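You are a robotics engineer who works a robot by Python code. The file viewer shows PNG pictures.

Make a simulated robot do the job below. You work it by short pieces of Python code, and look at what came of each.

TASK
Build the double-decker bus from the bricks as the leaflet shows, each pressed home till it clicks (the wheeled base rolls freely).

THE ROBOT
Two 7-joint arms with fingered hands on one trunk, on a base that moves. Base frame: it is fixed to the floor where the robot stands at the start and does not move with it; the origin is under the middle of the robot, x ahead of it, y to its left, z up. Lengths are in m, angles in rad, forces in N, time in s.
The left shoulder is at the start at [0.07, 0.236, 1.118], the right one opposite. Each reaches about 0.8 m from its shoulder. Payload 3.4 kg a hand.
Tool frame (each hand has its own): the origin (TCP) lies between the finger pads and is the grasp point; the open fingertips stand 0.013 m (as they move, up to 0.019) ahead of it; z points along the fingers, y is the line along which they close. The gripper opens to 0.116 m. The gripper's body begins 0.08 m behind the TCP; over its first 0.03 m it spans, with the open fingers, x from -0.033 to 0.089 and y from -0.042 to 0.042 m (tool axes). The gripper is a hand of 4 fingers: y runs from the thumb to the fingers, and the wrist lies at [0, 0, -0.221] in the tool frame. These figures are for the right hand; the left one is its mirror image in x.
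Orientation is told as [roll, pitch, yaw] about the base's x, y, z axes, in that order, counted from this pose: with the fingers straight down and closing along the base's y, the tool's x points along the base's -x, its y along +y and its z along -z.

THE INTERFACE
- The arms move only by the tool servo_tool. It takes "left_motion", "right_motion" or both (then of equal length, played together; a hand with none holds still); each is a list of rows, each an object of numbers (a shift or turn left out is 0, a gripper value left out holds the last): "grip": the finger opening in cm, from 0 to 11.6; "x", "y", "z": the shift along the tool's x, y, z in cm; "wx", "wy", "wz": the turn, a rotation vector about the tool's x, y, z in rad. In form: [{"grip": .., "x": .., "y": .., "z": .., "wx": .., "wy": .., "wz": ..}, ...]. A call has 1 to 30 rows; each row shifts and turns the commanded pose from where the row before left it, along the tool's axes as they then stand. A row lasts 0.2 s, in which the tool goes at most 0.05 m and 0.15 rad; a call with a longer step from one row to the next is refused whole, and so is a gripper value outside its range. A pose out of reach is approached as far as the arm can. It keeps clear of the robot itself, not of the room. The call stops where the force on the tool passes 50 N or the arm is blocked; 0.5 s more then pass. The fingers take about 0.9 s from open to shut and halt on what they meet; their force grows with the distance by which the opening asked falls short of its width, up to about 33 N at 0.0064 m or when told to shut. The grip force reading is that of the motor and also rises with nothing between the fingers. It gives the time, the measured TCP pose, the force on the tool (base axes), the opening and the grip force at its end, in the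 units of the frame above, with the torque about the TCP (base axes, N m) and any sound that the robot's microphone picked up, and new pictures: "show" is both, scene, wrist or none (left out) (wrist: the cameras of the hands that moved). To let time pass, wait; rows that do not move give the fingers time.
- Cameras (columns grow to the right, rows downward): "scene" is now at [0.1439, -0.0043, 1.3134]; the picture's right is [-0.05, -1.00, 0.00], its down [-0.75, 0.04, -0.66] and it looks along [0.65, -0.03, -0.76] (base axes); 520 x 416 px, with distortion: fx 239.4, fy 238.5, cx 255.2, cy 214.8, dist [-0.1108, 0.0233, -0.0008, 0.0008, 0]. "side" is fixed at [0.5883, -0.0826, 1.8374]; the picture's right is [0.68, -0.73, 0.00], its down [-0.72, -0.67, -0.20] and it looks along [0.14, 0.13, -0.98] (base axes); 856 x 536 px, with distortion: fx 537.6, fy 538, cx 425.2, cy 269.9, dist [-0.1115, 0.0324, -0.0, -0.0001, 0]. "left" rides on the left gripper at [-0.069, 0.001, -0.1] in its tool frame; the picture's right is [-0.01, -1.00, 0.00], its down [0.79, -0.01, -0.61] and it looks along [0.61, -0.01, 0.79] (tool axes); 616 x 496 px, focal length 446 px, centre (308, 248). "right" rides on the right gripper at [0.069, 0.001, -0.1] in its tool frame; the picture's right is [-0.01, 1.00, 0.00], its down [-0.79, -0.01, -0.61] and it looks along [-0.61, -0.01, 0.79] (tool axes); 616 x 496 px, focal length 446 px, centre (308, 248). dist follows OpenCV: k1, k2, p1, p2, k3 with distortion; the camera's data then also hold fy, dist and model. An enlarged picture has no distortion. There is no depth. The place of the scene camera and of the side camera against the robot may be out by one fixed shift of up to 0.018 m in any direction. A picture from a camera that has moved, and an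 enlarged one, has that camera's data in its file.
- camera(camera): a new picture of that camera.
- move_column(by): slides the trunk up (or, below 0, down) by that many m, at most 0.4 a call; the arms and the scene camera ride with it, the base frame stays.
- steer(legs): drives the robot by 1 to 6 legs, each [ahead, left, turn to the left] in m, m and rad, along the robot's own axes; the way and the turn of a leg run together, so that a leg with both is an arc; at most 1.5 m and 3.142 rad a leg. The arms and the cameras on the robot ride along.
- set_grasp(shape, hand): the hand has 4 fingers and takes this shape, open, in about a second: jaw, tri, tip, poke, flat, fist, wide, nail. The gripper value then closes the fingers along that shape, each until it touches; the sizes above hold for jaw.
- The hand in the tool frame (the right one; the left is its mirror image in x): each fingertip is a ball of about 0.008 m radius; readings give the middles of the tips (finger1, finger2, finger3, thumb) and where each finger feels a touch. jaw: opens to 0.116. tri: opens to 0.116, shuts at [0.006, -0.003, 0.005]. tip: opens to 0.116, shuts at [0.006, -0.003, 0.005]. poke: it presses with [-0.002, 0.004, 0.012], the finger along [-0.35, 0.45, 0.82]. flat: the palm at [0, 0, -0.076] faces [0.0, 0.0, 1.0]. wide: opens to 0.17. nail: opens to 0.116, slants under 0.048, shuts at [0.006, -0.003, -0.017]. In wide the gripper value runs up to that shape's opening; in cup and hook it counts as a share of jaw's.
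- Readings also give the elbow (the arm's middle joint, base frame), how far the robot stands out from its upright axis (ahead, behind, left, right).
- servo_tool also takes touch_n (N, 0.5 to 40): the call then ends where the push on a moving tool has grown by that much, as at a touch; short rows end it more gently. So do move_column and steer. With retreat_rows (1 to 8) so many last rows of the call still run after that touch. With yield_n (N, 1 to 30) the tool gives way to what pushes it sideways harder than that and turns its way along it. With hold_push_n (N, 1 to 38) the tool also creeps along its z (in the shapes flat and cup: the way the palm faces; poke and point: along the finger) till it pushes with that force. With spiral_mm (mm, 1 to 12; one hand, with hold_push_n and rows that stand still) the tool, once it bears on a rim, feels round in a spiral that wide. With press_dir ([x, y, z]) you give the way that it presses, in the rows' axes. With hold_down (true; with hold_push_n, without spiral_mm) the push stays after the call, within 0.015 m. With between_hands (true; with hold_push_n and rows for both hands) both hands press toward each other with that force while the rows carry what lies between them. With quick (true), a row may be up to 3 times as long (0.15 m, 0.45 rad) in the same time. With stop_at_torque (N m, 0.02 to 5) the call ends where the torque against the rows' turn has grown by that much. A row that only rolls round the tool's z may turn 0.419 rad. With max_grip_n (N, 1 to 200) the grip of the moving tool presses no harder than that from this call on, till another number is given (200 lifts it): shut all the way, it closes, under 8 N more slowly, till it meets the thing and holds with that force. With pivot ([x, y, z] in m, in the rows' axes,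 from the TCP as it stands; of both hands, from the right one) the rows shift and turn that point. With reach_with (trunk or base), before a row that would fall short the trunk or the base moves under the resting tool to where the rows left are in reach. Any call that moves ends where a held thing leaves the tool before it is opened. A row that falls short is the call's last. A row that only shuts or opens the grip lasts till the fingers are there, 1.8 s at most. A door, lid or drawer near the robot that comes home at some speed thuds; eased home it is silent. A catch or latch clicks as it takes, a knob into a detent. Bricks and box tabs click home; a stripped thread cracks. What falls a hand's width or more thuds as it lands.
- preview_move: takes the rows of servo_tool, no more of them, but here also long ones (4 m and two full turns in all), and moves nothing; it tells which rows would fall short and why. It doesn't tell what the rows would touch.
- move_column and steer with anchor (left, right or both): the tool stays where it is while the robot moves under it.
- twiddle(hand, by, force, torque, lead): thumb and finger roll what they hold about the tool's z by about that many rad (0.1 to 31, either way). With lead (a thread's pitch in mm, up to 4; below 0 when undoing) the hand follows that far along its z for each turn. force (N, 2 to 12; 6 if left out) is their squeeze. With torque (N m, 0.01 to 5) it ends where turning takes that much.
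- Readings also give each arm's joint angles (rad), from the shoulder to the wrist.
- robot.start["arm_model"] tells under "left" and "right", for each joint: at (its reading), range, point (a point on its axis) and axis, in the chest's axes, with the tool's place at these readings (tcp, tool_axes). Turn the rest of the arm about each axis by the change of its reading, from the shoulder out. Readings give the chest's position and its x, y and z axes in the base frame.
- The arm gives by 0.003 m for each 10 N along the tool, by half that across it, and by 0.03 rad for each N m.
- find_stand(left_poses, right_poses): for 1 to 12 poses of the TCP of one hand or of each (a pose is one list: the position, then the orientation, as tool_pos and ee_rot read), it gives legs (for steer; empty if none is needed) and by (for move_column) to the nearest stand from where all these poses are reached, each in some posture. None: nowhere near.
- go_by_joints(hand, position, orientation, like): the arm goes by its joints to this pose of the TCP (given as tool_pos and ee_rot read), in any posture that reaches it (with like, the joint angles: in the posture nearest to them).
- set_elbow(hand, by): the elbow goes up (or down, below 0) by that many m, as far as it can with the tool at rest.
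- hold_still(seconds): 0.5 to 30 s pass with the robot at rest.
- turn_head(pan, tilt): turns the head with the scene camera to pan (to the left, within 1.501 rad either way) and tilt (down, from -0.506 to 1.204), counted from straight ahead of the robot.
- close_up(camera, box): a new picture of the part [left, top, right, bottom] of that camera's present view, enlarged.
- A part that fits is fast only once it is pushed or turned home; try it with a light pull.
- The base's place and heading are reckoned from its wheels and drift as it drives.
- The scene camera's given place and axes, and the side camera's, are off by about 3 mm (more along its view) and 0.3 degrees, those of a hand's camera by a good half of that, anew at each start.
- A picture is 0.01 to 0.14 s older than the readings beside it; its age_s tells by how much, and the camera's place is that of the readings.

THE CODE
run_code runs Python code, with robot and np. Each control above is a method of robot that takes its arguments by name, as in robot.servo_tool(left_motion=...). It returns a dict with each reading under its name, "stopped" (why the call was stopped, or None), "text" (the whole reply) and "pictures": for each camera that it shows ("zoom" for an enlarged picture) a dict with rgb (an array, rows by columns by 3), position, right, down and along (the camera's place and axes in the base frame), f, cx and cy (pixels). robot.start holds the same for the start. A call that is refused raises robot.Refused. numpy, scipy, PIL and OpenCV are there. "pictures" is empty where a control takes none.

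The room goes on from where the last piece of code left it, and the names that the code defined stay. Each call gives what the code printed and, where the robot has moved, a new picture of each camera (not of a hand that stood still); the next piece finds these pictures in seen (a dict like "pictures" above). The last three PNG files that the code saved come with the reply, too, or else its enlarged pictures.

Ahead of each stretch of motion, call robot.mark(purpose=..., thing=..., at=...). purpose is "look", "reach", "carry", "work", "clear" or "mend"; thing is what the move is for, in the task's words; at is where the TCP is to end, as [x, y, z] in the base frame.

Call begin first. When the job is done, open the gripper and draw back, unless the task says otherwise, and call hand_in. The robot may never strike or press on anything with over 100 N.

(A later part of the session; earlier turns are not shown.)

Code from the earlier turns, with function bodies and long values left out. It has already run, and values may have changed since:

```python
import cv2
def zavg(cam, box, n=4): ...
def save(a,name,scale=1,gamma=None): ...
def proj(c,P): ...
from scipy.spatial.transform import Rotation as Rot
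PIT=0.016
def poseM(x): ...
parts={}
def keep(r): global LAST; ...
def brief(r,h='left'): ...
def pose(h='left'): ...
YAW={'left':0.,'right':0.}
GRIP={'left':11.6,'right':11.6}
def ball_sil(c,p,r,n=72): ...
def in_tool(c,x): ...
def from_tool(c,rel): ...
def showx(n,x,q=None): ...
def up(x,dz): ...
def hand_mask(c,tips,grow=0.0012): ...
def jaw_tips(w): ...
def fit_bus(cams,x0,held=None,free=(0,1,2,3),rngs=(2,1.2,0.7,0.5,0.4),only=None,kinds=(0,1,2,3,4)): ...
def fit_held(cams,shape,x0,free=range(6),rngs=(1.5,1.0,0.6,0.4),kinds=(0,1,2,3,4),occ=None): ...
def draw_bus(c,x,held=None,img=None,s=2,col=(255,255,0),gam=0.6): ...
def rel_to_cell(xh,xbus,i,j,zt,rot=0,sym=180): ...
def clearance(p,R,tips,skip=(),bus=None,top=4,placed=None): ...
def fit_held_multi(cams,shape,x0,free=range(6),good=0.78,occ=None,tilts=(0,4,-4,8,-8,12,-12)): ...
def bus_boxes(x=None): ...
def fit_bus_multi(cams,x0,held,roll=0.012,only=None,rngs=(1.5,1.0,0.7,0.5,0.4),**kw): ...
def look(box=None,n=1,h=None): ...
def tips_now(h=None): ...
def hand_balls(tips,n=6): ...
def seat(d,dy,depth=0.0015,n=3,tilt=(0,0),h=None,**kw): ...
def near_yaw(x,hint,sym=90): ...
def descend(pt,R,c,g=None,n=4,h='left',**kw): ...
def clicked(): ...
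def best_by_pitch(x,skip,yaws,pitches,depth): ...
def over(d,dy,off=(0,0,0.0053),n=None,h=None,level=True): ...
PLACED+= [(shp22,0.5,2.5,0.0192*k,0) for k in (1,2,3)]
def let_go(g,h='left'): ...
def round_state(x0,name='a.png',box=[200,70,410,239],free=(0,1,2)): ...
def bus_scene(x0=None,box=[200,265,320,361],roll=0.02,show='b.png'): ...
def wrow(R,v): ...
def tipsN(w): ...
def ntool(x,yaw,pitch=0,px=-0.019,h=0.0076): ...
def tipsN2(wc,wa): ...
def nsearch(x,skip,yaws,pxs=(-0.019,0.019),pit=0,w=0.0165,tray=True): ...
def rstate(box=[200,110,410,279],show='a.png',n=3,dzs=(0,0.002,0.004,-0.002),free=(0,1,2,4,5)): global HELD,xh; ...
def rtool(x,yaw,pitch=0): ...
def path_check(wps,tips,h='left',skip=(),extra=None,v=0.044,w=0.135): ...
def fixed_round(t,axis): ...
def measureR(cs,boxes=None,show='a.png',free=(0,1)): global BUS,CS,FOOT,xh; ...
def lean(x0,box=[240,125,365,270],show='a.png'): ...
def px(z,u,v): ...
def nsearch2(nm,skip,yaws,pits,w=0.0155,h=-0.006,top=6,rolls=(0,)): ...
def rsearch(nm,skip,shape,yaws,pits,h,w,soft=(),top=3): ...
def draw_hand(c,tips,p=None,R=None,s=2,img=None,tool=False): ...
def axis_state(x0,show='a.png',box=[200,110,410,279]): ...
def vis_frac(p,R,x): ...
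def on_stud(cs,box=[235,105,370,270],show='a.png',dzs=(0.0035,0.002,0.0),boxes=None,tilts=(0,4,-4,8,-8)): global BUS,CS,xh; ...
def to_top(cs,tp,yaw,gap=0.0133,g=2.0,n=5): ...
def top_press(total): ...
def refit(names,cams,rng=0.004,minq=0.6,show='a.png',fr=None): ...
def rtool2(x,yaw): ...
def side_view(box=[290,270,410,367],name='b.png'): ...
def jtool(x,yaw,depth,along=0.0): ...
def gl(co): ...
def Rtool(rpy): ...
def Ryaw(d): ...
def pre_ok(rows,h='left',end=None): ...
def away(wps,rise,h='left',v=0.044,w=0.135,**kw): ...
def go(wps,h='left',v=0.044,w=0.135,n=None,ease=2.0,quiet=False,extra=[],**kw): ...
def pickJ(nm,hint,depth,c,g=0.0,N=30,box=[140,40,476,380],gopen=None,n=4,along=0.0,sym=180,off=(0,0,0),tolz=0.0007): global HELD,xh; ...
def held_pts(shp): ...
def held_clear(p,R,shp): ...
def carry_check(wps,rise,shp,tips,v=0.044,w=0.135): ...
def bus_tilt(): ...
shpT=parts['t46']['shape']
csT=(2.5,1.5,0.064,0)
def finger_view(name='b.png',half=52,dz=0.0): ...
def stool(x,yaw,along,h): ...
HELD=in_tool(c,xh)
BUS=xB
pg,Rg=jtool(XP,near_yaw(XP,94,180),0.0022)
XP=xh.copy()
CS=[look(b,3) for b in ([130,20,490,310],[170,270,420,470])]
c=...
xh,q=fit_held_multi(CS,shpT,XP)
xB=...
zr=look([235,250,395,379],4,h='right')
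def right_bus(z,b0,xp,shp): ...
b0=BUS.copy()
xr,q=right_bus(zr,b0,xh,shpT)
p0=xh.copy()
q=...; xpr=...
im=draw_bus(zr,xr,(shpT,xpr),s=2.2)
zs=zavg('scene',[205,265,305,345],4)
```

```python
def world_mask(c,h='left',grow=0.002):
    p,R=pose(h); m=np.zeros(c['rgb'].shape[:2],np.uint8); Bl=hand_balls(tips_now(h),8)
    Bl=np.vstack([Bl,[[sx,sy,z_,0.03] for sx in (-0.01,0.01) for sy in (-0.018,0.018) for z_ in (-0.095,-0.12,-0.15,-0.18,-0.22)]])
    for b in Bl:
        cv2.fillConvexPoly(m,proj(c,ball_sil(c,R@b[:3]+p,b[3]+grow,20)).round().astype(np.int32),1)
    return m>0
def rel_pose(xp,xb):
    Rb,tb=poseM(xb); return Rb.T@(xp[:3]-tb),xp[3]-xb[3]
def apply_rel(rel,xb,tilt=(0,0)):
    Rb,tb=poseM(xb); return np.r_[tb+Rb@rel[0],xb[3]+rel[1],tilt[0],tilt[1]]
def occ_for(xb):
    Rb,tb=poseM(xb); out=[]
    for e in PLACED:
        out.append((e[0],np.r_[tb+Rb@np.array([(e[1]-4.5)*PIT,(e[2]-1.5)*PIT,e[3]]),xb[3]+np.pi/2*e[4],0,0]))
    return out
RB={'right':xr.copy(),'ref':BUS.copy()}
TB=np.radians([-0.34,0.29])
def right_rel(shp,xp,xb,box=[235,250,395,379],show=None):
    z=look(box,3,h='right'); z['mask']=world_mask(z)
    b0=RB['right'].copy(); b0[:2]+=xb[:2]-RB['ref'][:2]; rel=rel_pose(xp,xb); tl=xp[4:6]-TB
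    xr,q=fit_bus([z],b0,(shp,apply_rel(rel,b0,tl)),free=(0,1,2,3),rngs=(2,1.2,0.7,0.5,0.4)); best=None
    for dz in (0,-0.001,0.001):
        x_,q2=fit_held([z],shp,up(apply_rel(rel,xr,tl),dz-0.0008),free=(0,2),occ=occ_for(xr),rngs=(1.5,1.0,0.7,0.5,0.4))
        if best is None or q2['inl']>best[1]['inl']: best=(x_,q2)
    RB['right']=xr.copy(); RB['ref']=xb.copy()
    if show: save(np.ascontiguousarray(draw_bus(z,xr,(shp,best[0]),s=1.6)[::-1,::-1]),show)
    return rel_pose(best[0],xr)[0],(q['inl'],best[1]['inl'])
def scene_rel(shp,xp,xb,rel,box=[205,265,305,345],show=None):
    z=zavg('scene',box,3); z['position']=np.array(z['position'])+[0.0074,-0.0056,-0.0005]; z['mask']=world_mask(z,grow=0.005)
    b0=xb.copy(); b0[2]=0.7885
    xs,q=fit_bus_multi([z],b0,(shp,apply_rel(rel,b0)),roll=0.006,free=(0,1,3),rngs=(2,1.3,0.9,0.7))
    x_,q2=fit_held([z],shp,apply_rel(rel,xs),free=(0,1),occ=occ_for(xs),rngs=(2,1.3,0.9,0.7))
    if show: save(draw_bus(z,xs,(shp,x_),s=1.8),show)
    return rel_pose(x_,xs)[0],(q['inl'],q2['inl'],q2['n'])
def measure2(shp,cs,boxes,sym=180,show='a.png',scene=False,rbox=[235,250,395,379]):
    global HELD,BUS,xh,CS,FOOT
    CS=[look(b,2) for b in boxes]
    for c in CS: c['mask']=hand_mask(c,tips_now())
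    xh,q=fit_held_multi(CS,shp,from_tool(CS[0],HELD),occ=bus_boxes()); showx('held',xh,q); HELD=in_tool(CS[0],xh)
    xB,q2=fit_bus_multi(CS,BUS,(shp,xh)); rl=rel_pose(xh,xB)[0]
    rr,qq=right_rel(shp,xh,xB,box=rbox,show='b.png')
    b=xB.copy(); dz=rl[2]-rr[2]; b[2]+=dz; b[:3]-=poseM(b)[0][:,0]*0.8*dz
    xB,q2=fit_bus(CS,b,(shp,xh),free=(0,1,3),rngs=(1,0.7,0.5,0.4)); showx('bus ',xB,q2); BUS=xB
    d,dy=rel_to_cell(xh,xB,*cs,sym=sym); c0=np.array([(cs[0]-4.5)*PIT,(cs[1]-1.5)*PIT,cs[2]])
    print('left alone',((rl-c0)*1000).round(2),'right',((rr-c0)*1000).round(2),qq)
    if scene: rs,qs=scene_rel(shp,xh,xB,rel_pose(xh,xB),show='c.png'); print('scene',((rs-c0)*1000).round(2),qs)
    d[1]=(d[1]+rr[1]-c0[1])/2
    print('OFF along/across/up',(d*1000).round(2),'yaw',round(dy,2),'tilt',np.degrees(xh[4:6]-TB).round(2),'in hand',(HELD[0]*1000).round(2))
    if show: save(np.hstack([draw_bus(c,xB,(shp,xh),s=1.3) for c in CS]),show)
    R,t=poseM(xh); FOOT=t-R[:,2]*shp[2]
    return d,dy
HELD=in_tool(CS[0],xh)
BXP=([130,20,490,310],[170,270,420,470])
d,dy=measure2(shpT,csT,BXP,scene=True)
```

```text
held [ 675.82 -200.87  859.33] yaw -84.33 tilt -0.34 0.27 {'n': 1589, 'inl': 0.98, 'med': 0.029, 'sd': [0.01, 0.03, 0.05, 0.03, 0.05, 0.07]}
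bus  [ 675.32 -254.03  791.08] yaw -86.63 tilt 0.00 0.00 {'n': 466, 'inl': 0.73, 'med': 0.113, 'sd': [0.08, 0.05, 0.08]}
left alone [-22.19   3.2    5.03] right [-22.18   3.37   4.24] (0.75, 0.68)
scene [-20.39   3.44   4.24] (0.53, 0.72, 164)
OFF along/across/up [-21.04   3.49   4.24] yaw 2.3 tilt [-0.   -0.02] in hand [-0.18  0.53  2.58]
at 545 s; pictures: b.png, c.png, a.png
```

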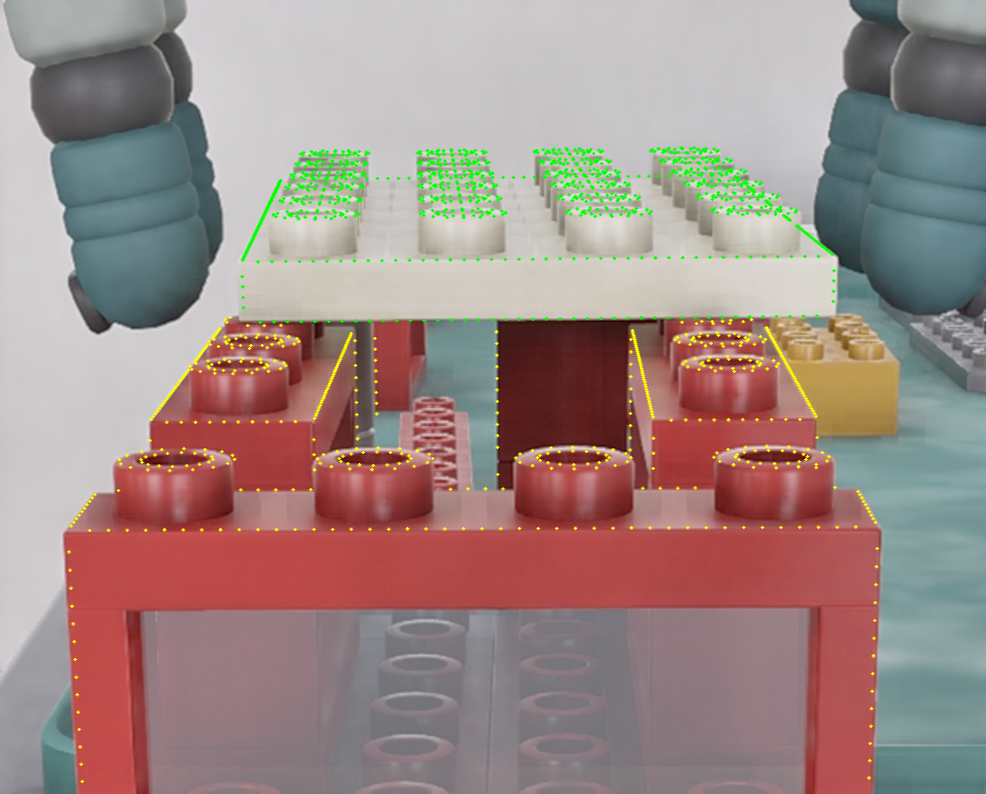

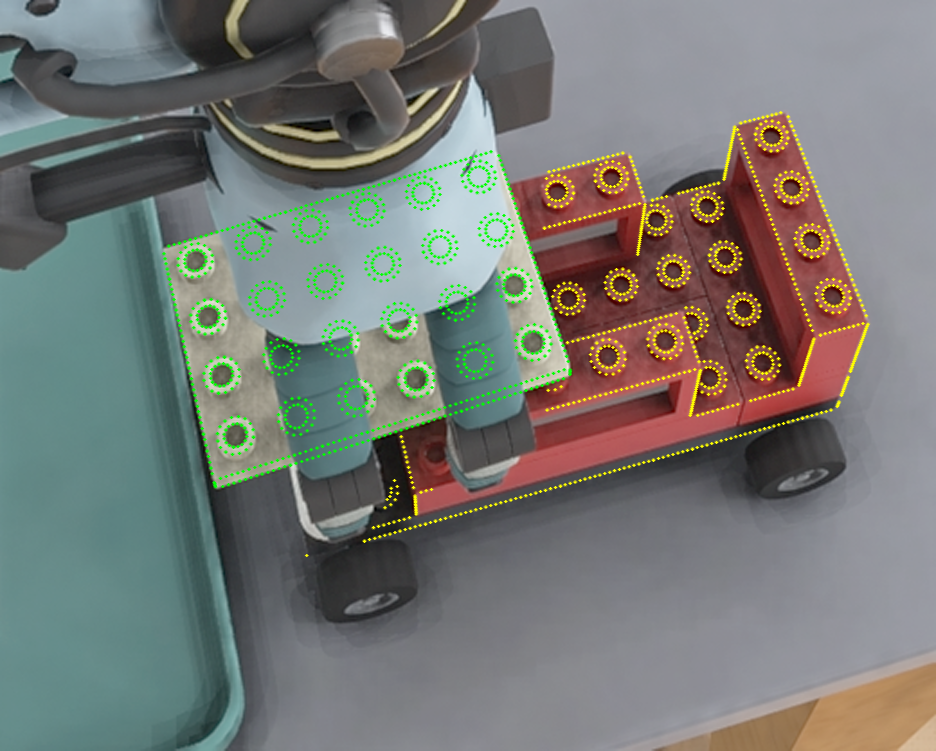

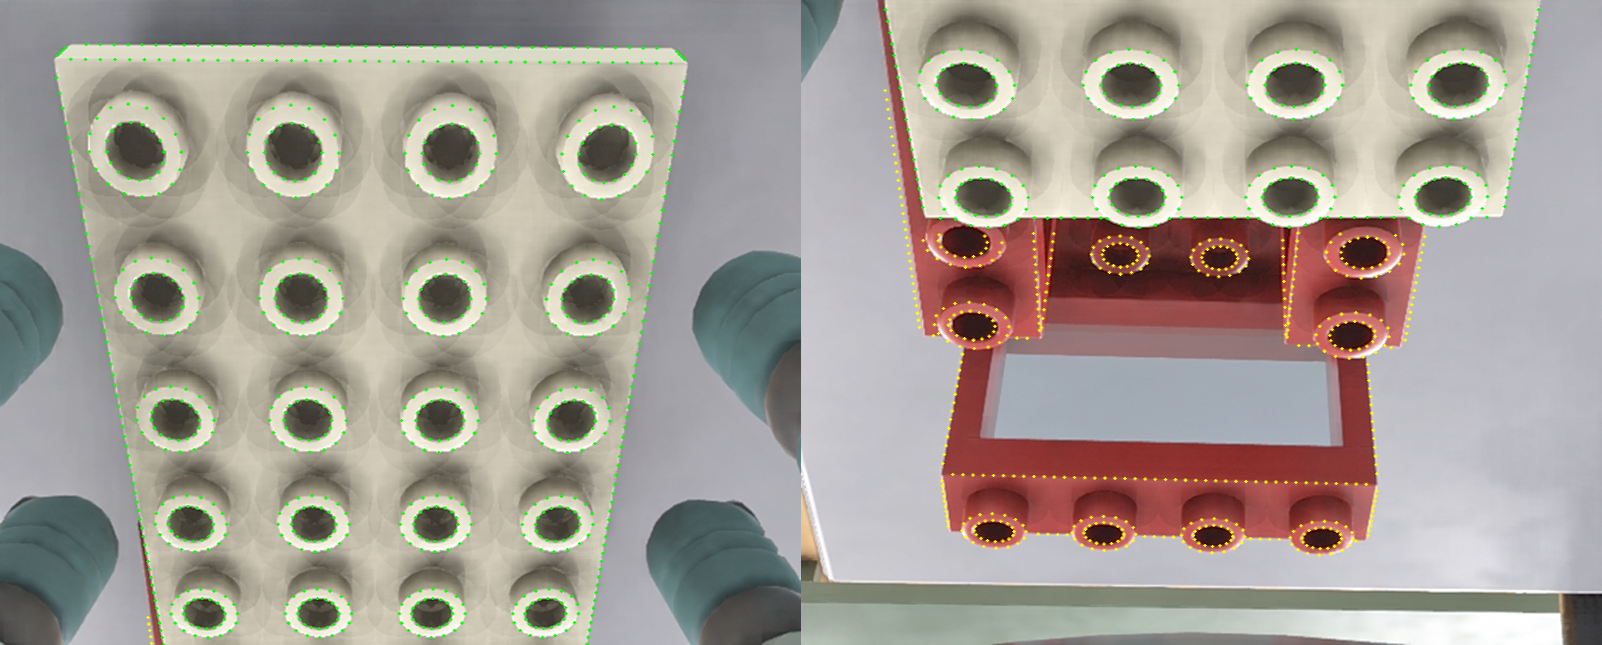

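```python
r=keep(robot.servo_tool(left_motion=[dict(grip=0.0)],max_grip_n=18)); GRIP['left']=0; brief(r); print(tips_now())
parts.pop('t46')
d,dy=measure2(shpT,csT,BXP)
```

```text
t 546.4 p [ 0.6771 -0.1992  0.8623] rpy [-0.29  0.17 95.86] F [-0.4, -1.0, 0.1] M [-0.02, -0.03, -0.04] w 0.0562 g 18.1 | None ['left_mean force: [-0.27, -0.08, 0.21]', 'left_touch: [[-0.0194, 0.0341, 0.005], [0.017, 0.0329, 0.0051], [0.0191, -0.0304, 0.0049], [-0.018, -0.03, 0.0045]]', "left joints allow a turn about the tool's z of: [4.712, -1.745]"]
[[-0.0187, 0.0387, 0.005], [0.0191, 0.038, 0.0048], [0.0187, -0.0361, 0.005], [-0.0186, -0.0345, 0.0035]]
held [ 674.73 -201.26  859.64] yaw -83.12 tilt -0.14 -0.08 {'n': 1475, 'inl': 0.98, 'med': 0.032, 'sd': [0.01, 0.03, 0.05, 0.03, 0.06, 0.07]}
bus  [ 675.12 -254.15  791.02] yaw -86.48 tilt 0.00 0.00 {'n': 470, 'inl': 0.75, 'med': 0.109, 'sd': [0.07, 0.05, 0.08]}
left alone [-21.54   2.71   5.15] right [-21.57   2.27   4.62] (0.76, 0.68)
OFF along/across/up [-20.82   2.57   4.62] yaw 3.36 tilt [ 0.2  -0.37] in hand [0.07 1.65 2.29]
at 546 s; pictures: scene, left, side, b.png, a.png
```

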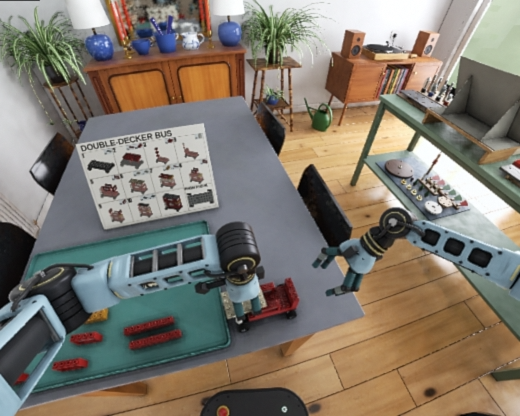

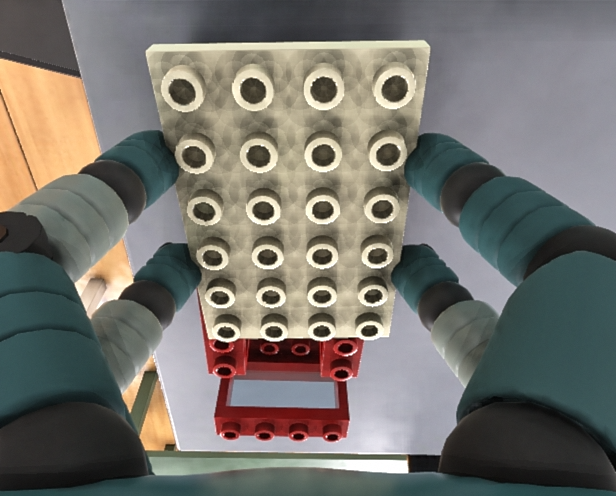

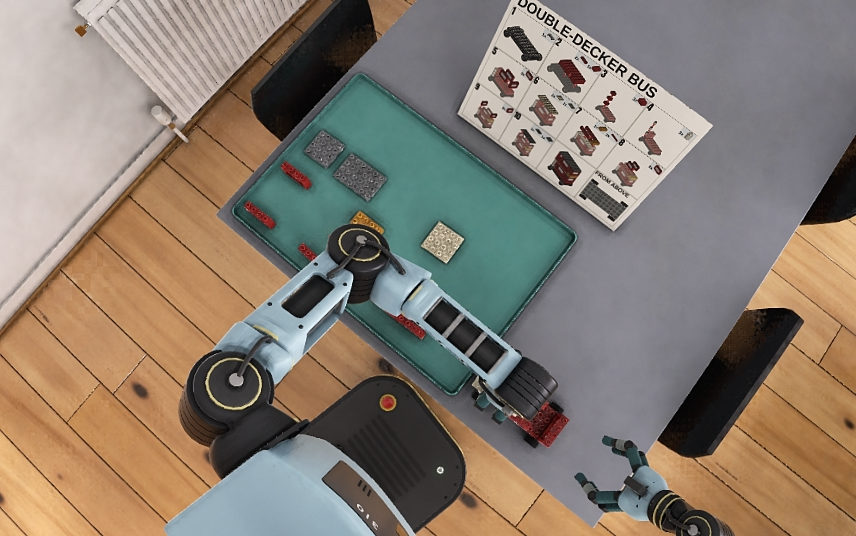

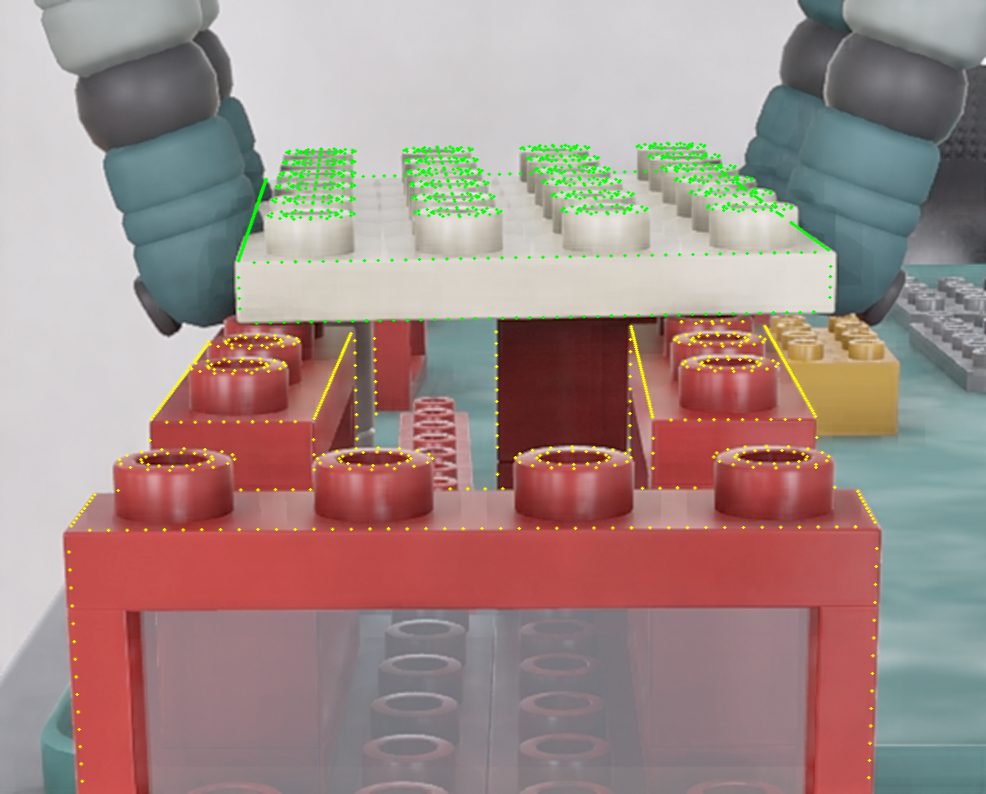

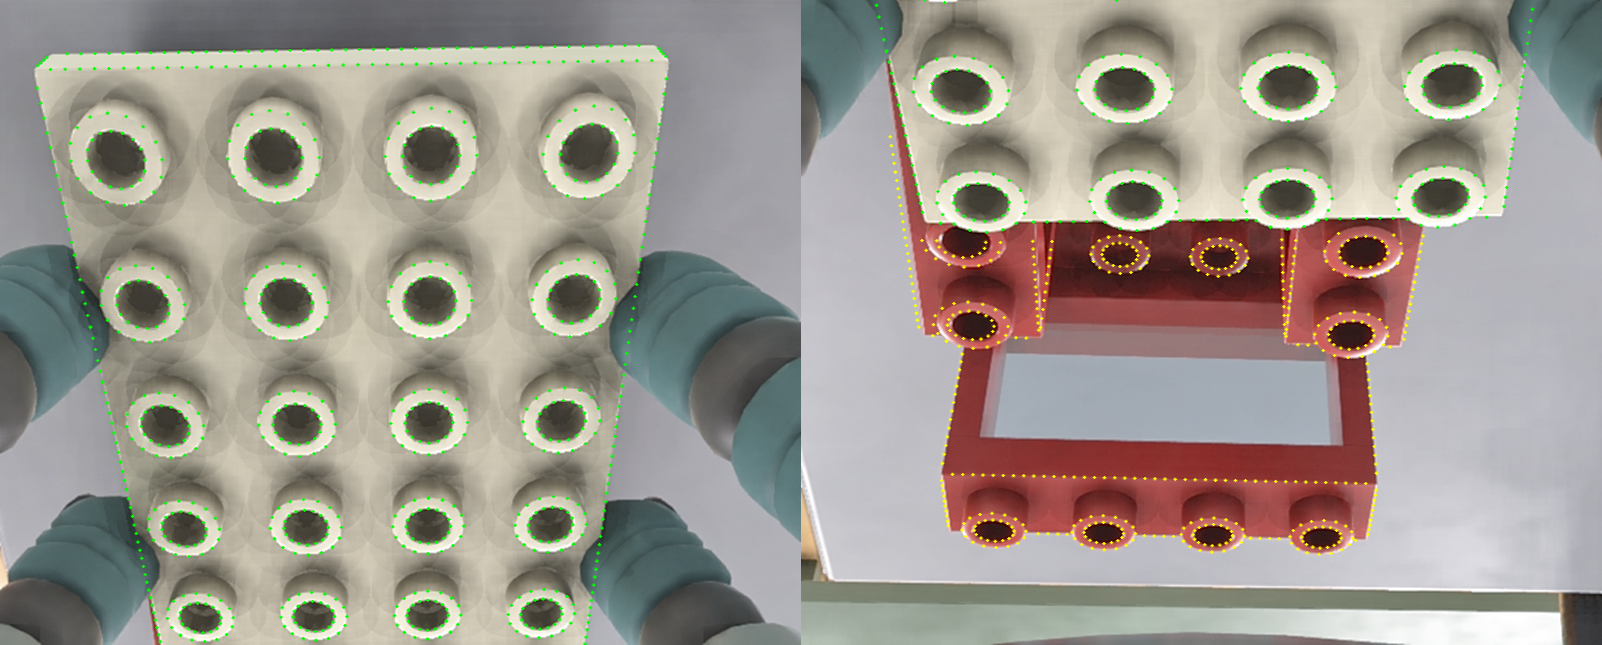

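```python
def hop(d,dy,lift=0.004,hz=0.0062,n=3):
    p,R=pose('left'); Rb,_=poseM(BUS); tl=-np.degrees(xh[4:6]-TB); rv=np.radians([tl[0],tl[1],-dy])
    dp=-Rb@(d-[0,0,hz])+(Rot.from_rotvec(rv).as_matrix()-np.eye(3))@(p-FOOT)
    rows=[wrow(R,[0,0,lift])]; Rk=R
    for f,g_ in zip((0.3,0.45,0.25),(0,0.3,0.7)):
        row=wrow(Rk,[dp[0]*f,dp[1]*f,(dp[2]-lift)*g_]); w=Rk.T@rv*f; row.update(wx=float(w[0]),wy=float(w[1]),wz=float(w[2])); rows.append(row); Rk=Rot.from_rotvec(rv*f).as_matrix()@Rk
    r=keep(robot.servo_tool(left_motion=rows)); YAW['left']-=dy; brief(r); return r
robot.mark(purpose='carry',thing='tan 4x6 plate',at=[0.676,-0.220,0.864])
d[0]+=0.0003
hop(d,dy)
d,dy=measure2(shpT,csT,BXP,scene=True)
```

```text
t 547.9 p [ 0.6749 -0.2207  0.8647] rpy [ 0.11  0.46 92.48] F [-0.1, 0.1, -0.9] M [0.05, -0.03, 0.01] w 0.0561 g 18.2 | None ['left_touch: [[-0.0186, 0.0344, 0.0046], [0.0179, 0.0334, 0.005], [0.019, -0.0297, 0.0059], [-0.0181, -0.03, 0.0042]]', "left joints allow a turn about the tool's z of: [4.712, -1.745]"]
held [ 674.12 -220.59  862.53] yaw -86.30 tilt -0.35 0.08 {'n': 1467, 'inl': 0.97, 'med': 0.034, 'sd': [0.01, 0.04, 0.05, 0.03, 0.06, 0.07]}
bus  [ 676.07 -253.38  792.21] yaw -86.53 tilt 0.00 0.00 {'n': 272, 'inl': 0.83, 'med': 0.085, 'sd': [0.05, 0.07, 0.04]}
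left alone [-0.28 -0.02  5.96] right [-0.29 -0.13  6.32] (0.8, 0.7)
scene [-0.05 -0.23  6.32] (0.59, 0.73, 214)
OFF along/across/up [-0.85 -0.05  6.32] yaw 0.23 tilt [-0.01 -0.21] in hand [0.06 1.67 2.26]
at 548 s; pictures: scene, left, side, b.png, c.png, a.png
```

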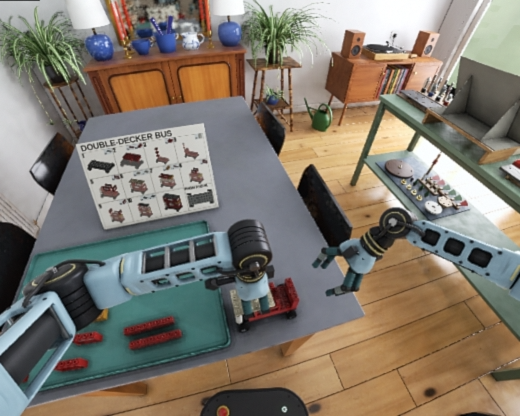

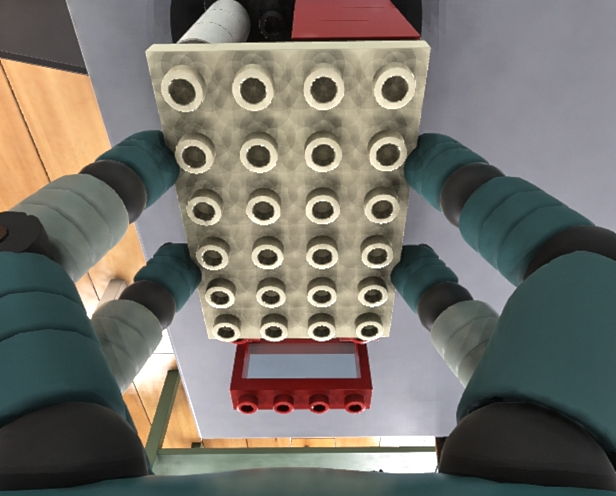

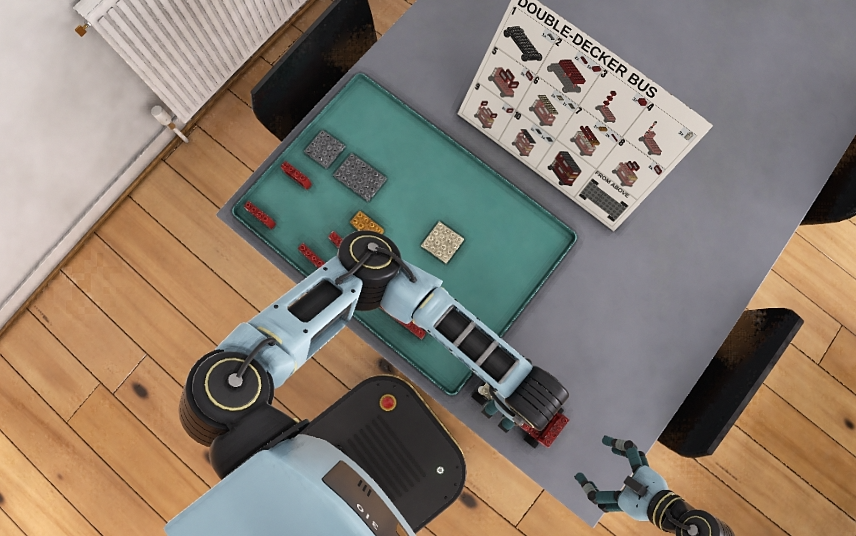

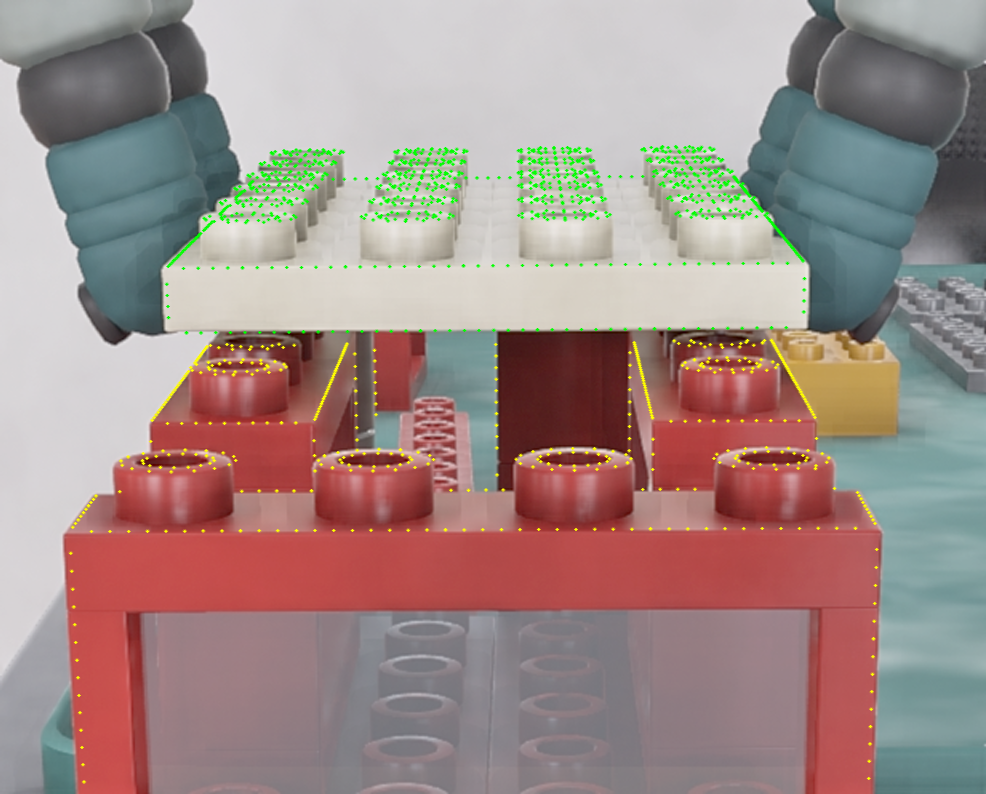

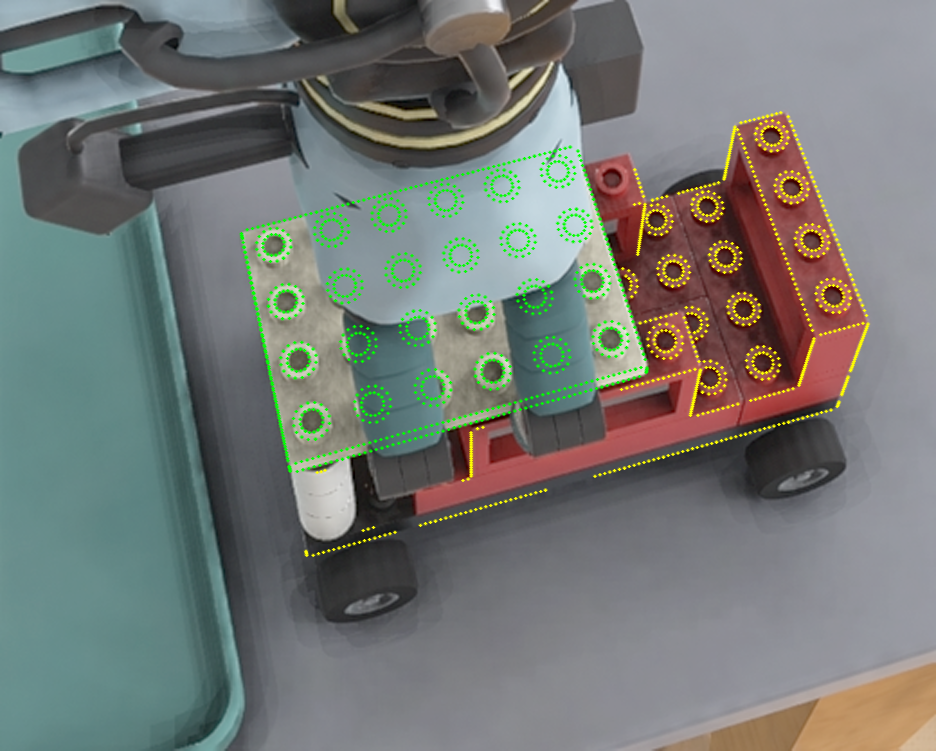

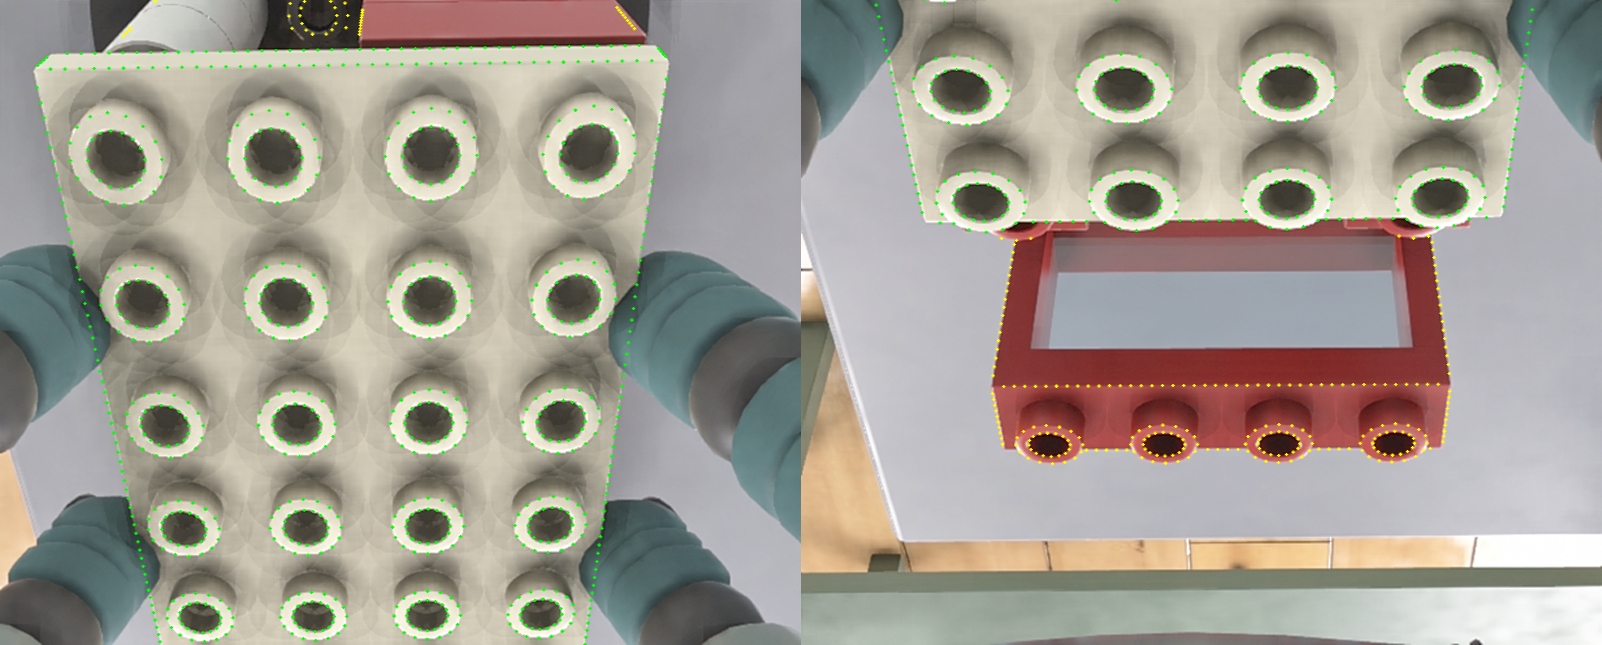

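```python
robot.mark(purpose='work',thing='press the tan 4x6 plate home',at=[0.675,-0.221,0.858])
d[0]=-0.0003
seat(d,dy,depth=0.001); print(clicked())
d,dy=measure2(shpT,csT,BXP,scene=True)
```

```text
t 549.1 p [ 0.6747 -0.2219  0.8616] rpy [ 0.    0.29 92.42] F [0.7, 0.8, 4.6] M [0.01, -0.05, -0.06] w 0.0562 g 18.0 | None ['left_touch: [[-0.0194, 0.0338, 0.0054], [0.0182, 0.0332, 0.0049], [0.0188, -0.03, 0.0057], [-0.0179, -0.0304, 0.0037]]', "left joints allow a turn about the tool's z of: [4.712, -1.745]"]
False
held [ 674.37 -222.74  858.78] yaw -86.36 tilt -0.33 0.05 {'n': 1455, 'inl': 0.98, 'med': 0.034, 'sd': [0.01, 0.04, 0.06, 0.03, 0.06, 0.07]}
bus  [ 676.29 -254.95  791.27] yaw -86.33 tilt 0.00 0.00 {'n': 313, 'inl': 0.8, 'med': 0.106, 'sd': [0.05, 0.07, 0.04]}
left alone [-0.05  0.14  3.35] right [-0.06 -0.02  3.51] (0.94, 0.69)
scene [0.09 0.01 3.51] (0.6, 0.55, 219)
OFF along/across/up [-0.27  0.07  3.51] yaw -0.03 tilt [ 0.01 -0.24] in hand [0.07 1.7  1.83]
at 549 s; pictures: scene, side, b.png, c.png, a.png
```

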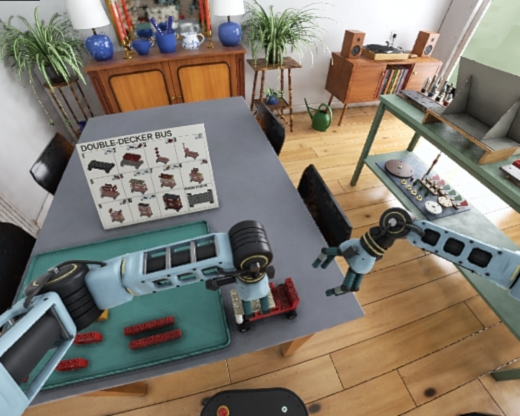

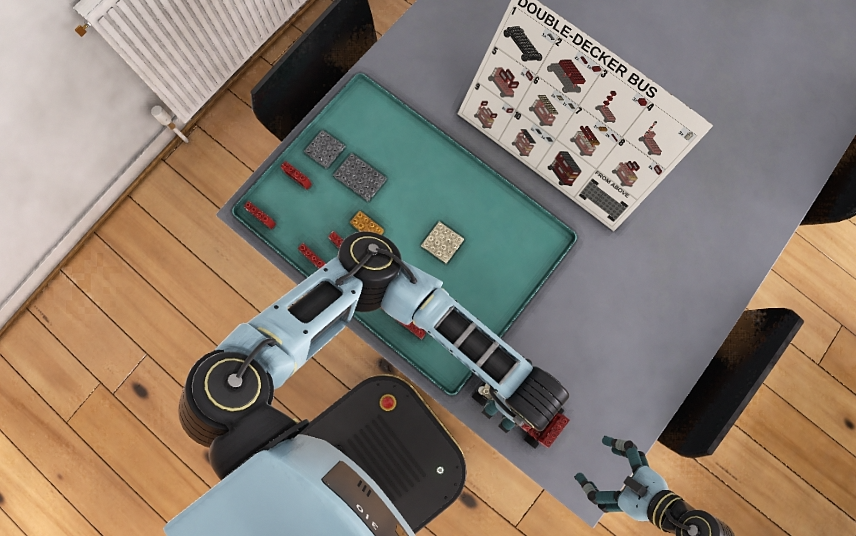

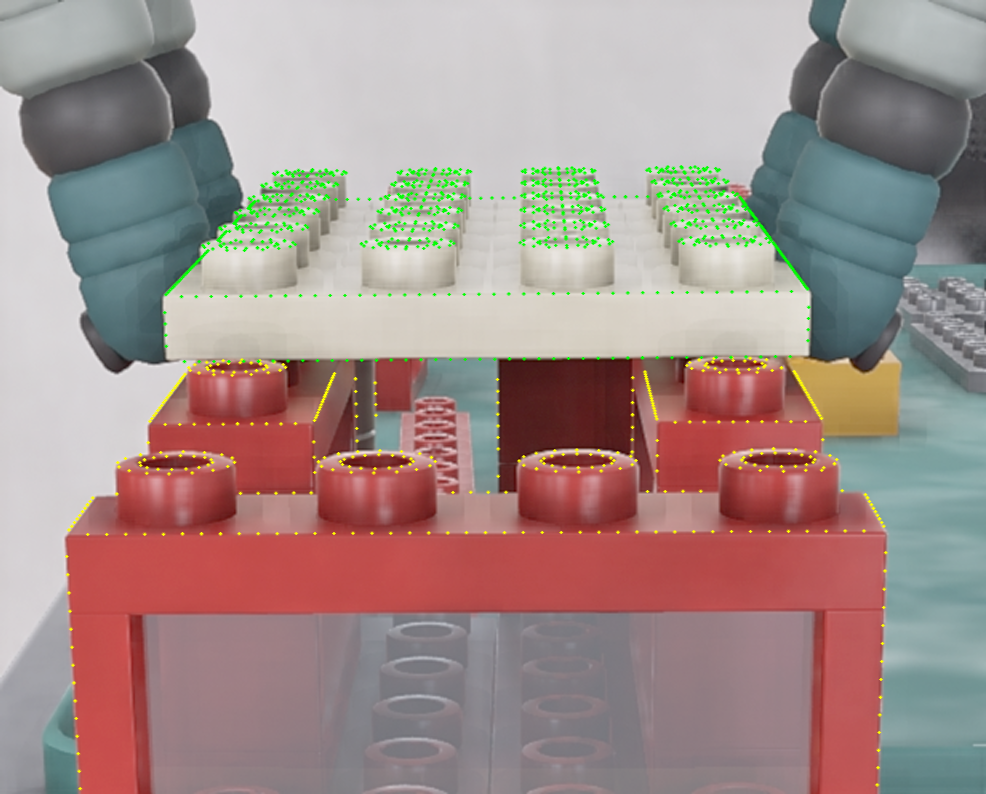

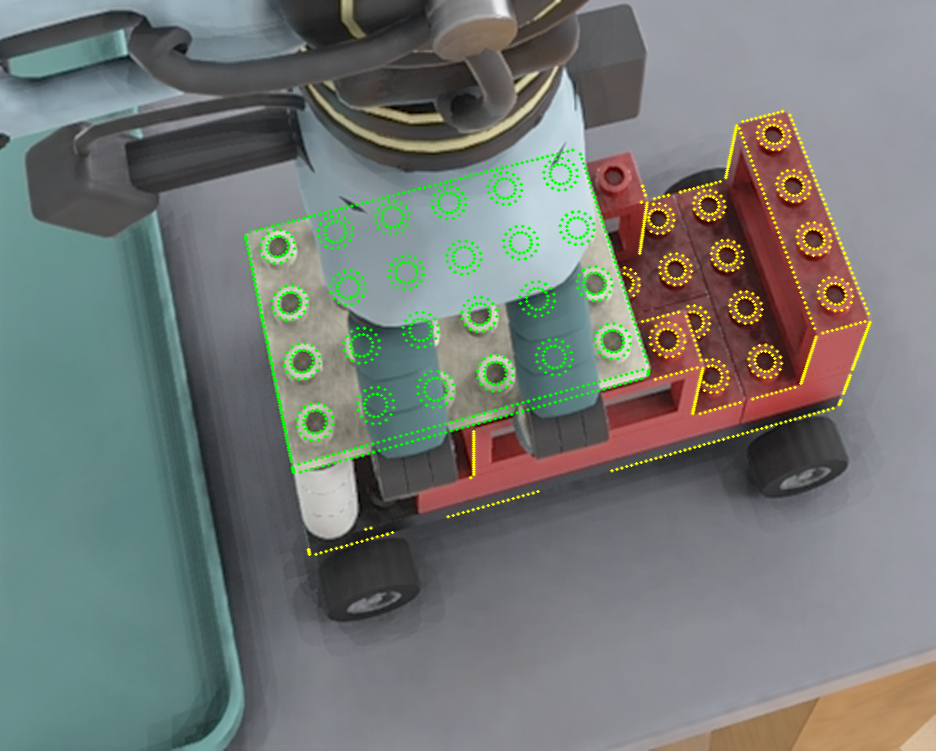

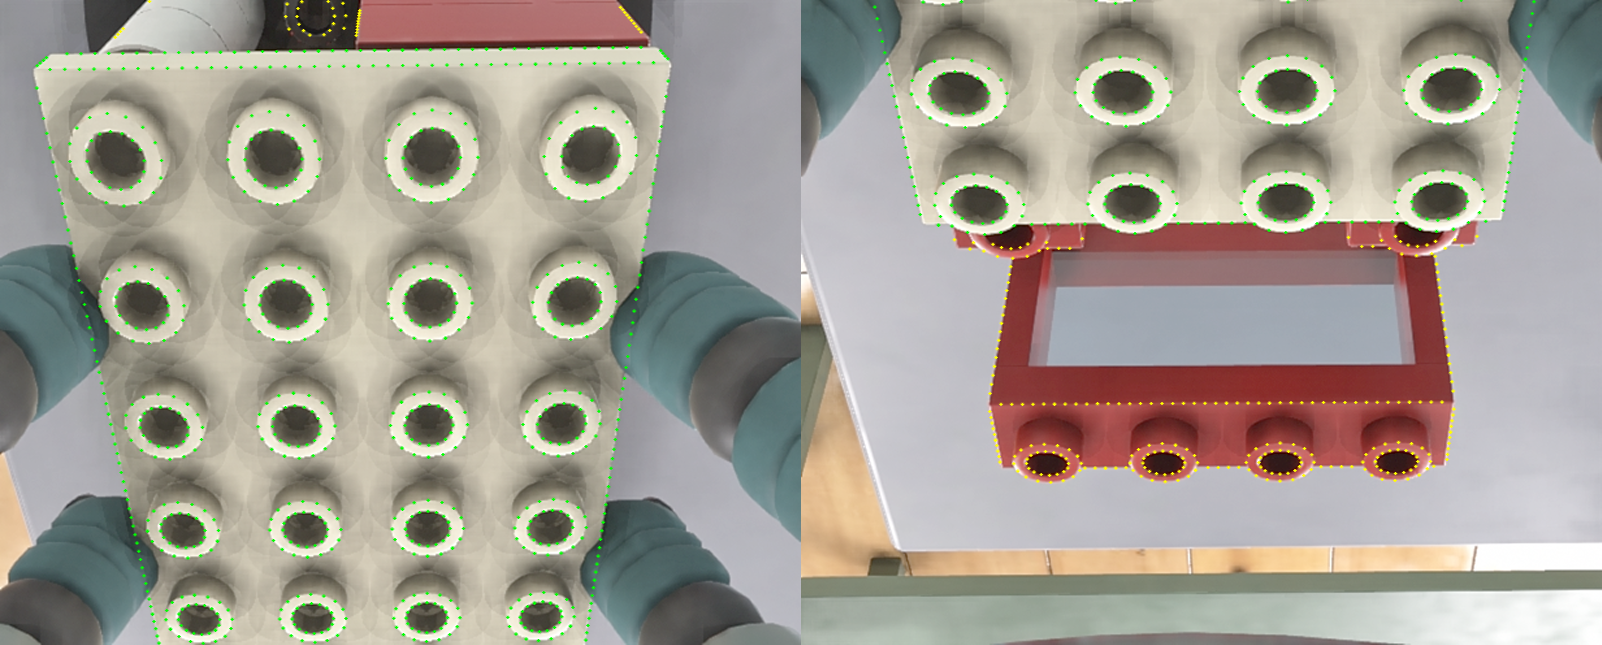

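```python
r=let_go(7.2)
d,dy=measure2(shpT,csT,BXP)
```

```text
t 550.4 p [ 0.6747 -0.2219  0.8607] rpy [ 0.11  0.29 92.53] F [-0.1, 0.5, -0.1] M [-0.01, -0.01, 0.03] w 0.0735 g 0.1 | None ["left joints allow a turn about the tool's z of: [4.712, -1.745]"]
   rows 2 tips [[-0.0188, 0.0455, 0.0055], [0.019, 0.0442, 0.0054], [0.0186, -0.0443, 0.0051], [-0.0187, -0.0444, 0.0051]] touch None
held [ 674.41 -222.65  858.81] yaw -86.36 tilt -0.31 0.04 {'n': 1584, 'inl': 0.97, 'med': 0.033, 'sd': [0.01, 0.03, 0.05, 0.03, 0.05, 0.07]}
bus  [ 676.3  -254.84  791.32] yaw -86.32 tilt 0.00 0.00 {'n': 314, 'inl': 0.82, 'med': 0.108, 'sd': [0.06, 0.07, 0.05]}
left alone [-0.05  0.14  3.35] right [-0.07 -0.11  3.49] (0.93, 0.68)
OFF along/across/up [-0.25  0.03  3.49] yaw -0.04 tilt [ 0.03 -0.25] in hand [0.17 1.7  1.23]
at 550 s; pictures: scene, left, side, b.png, a.png
```

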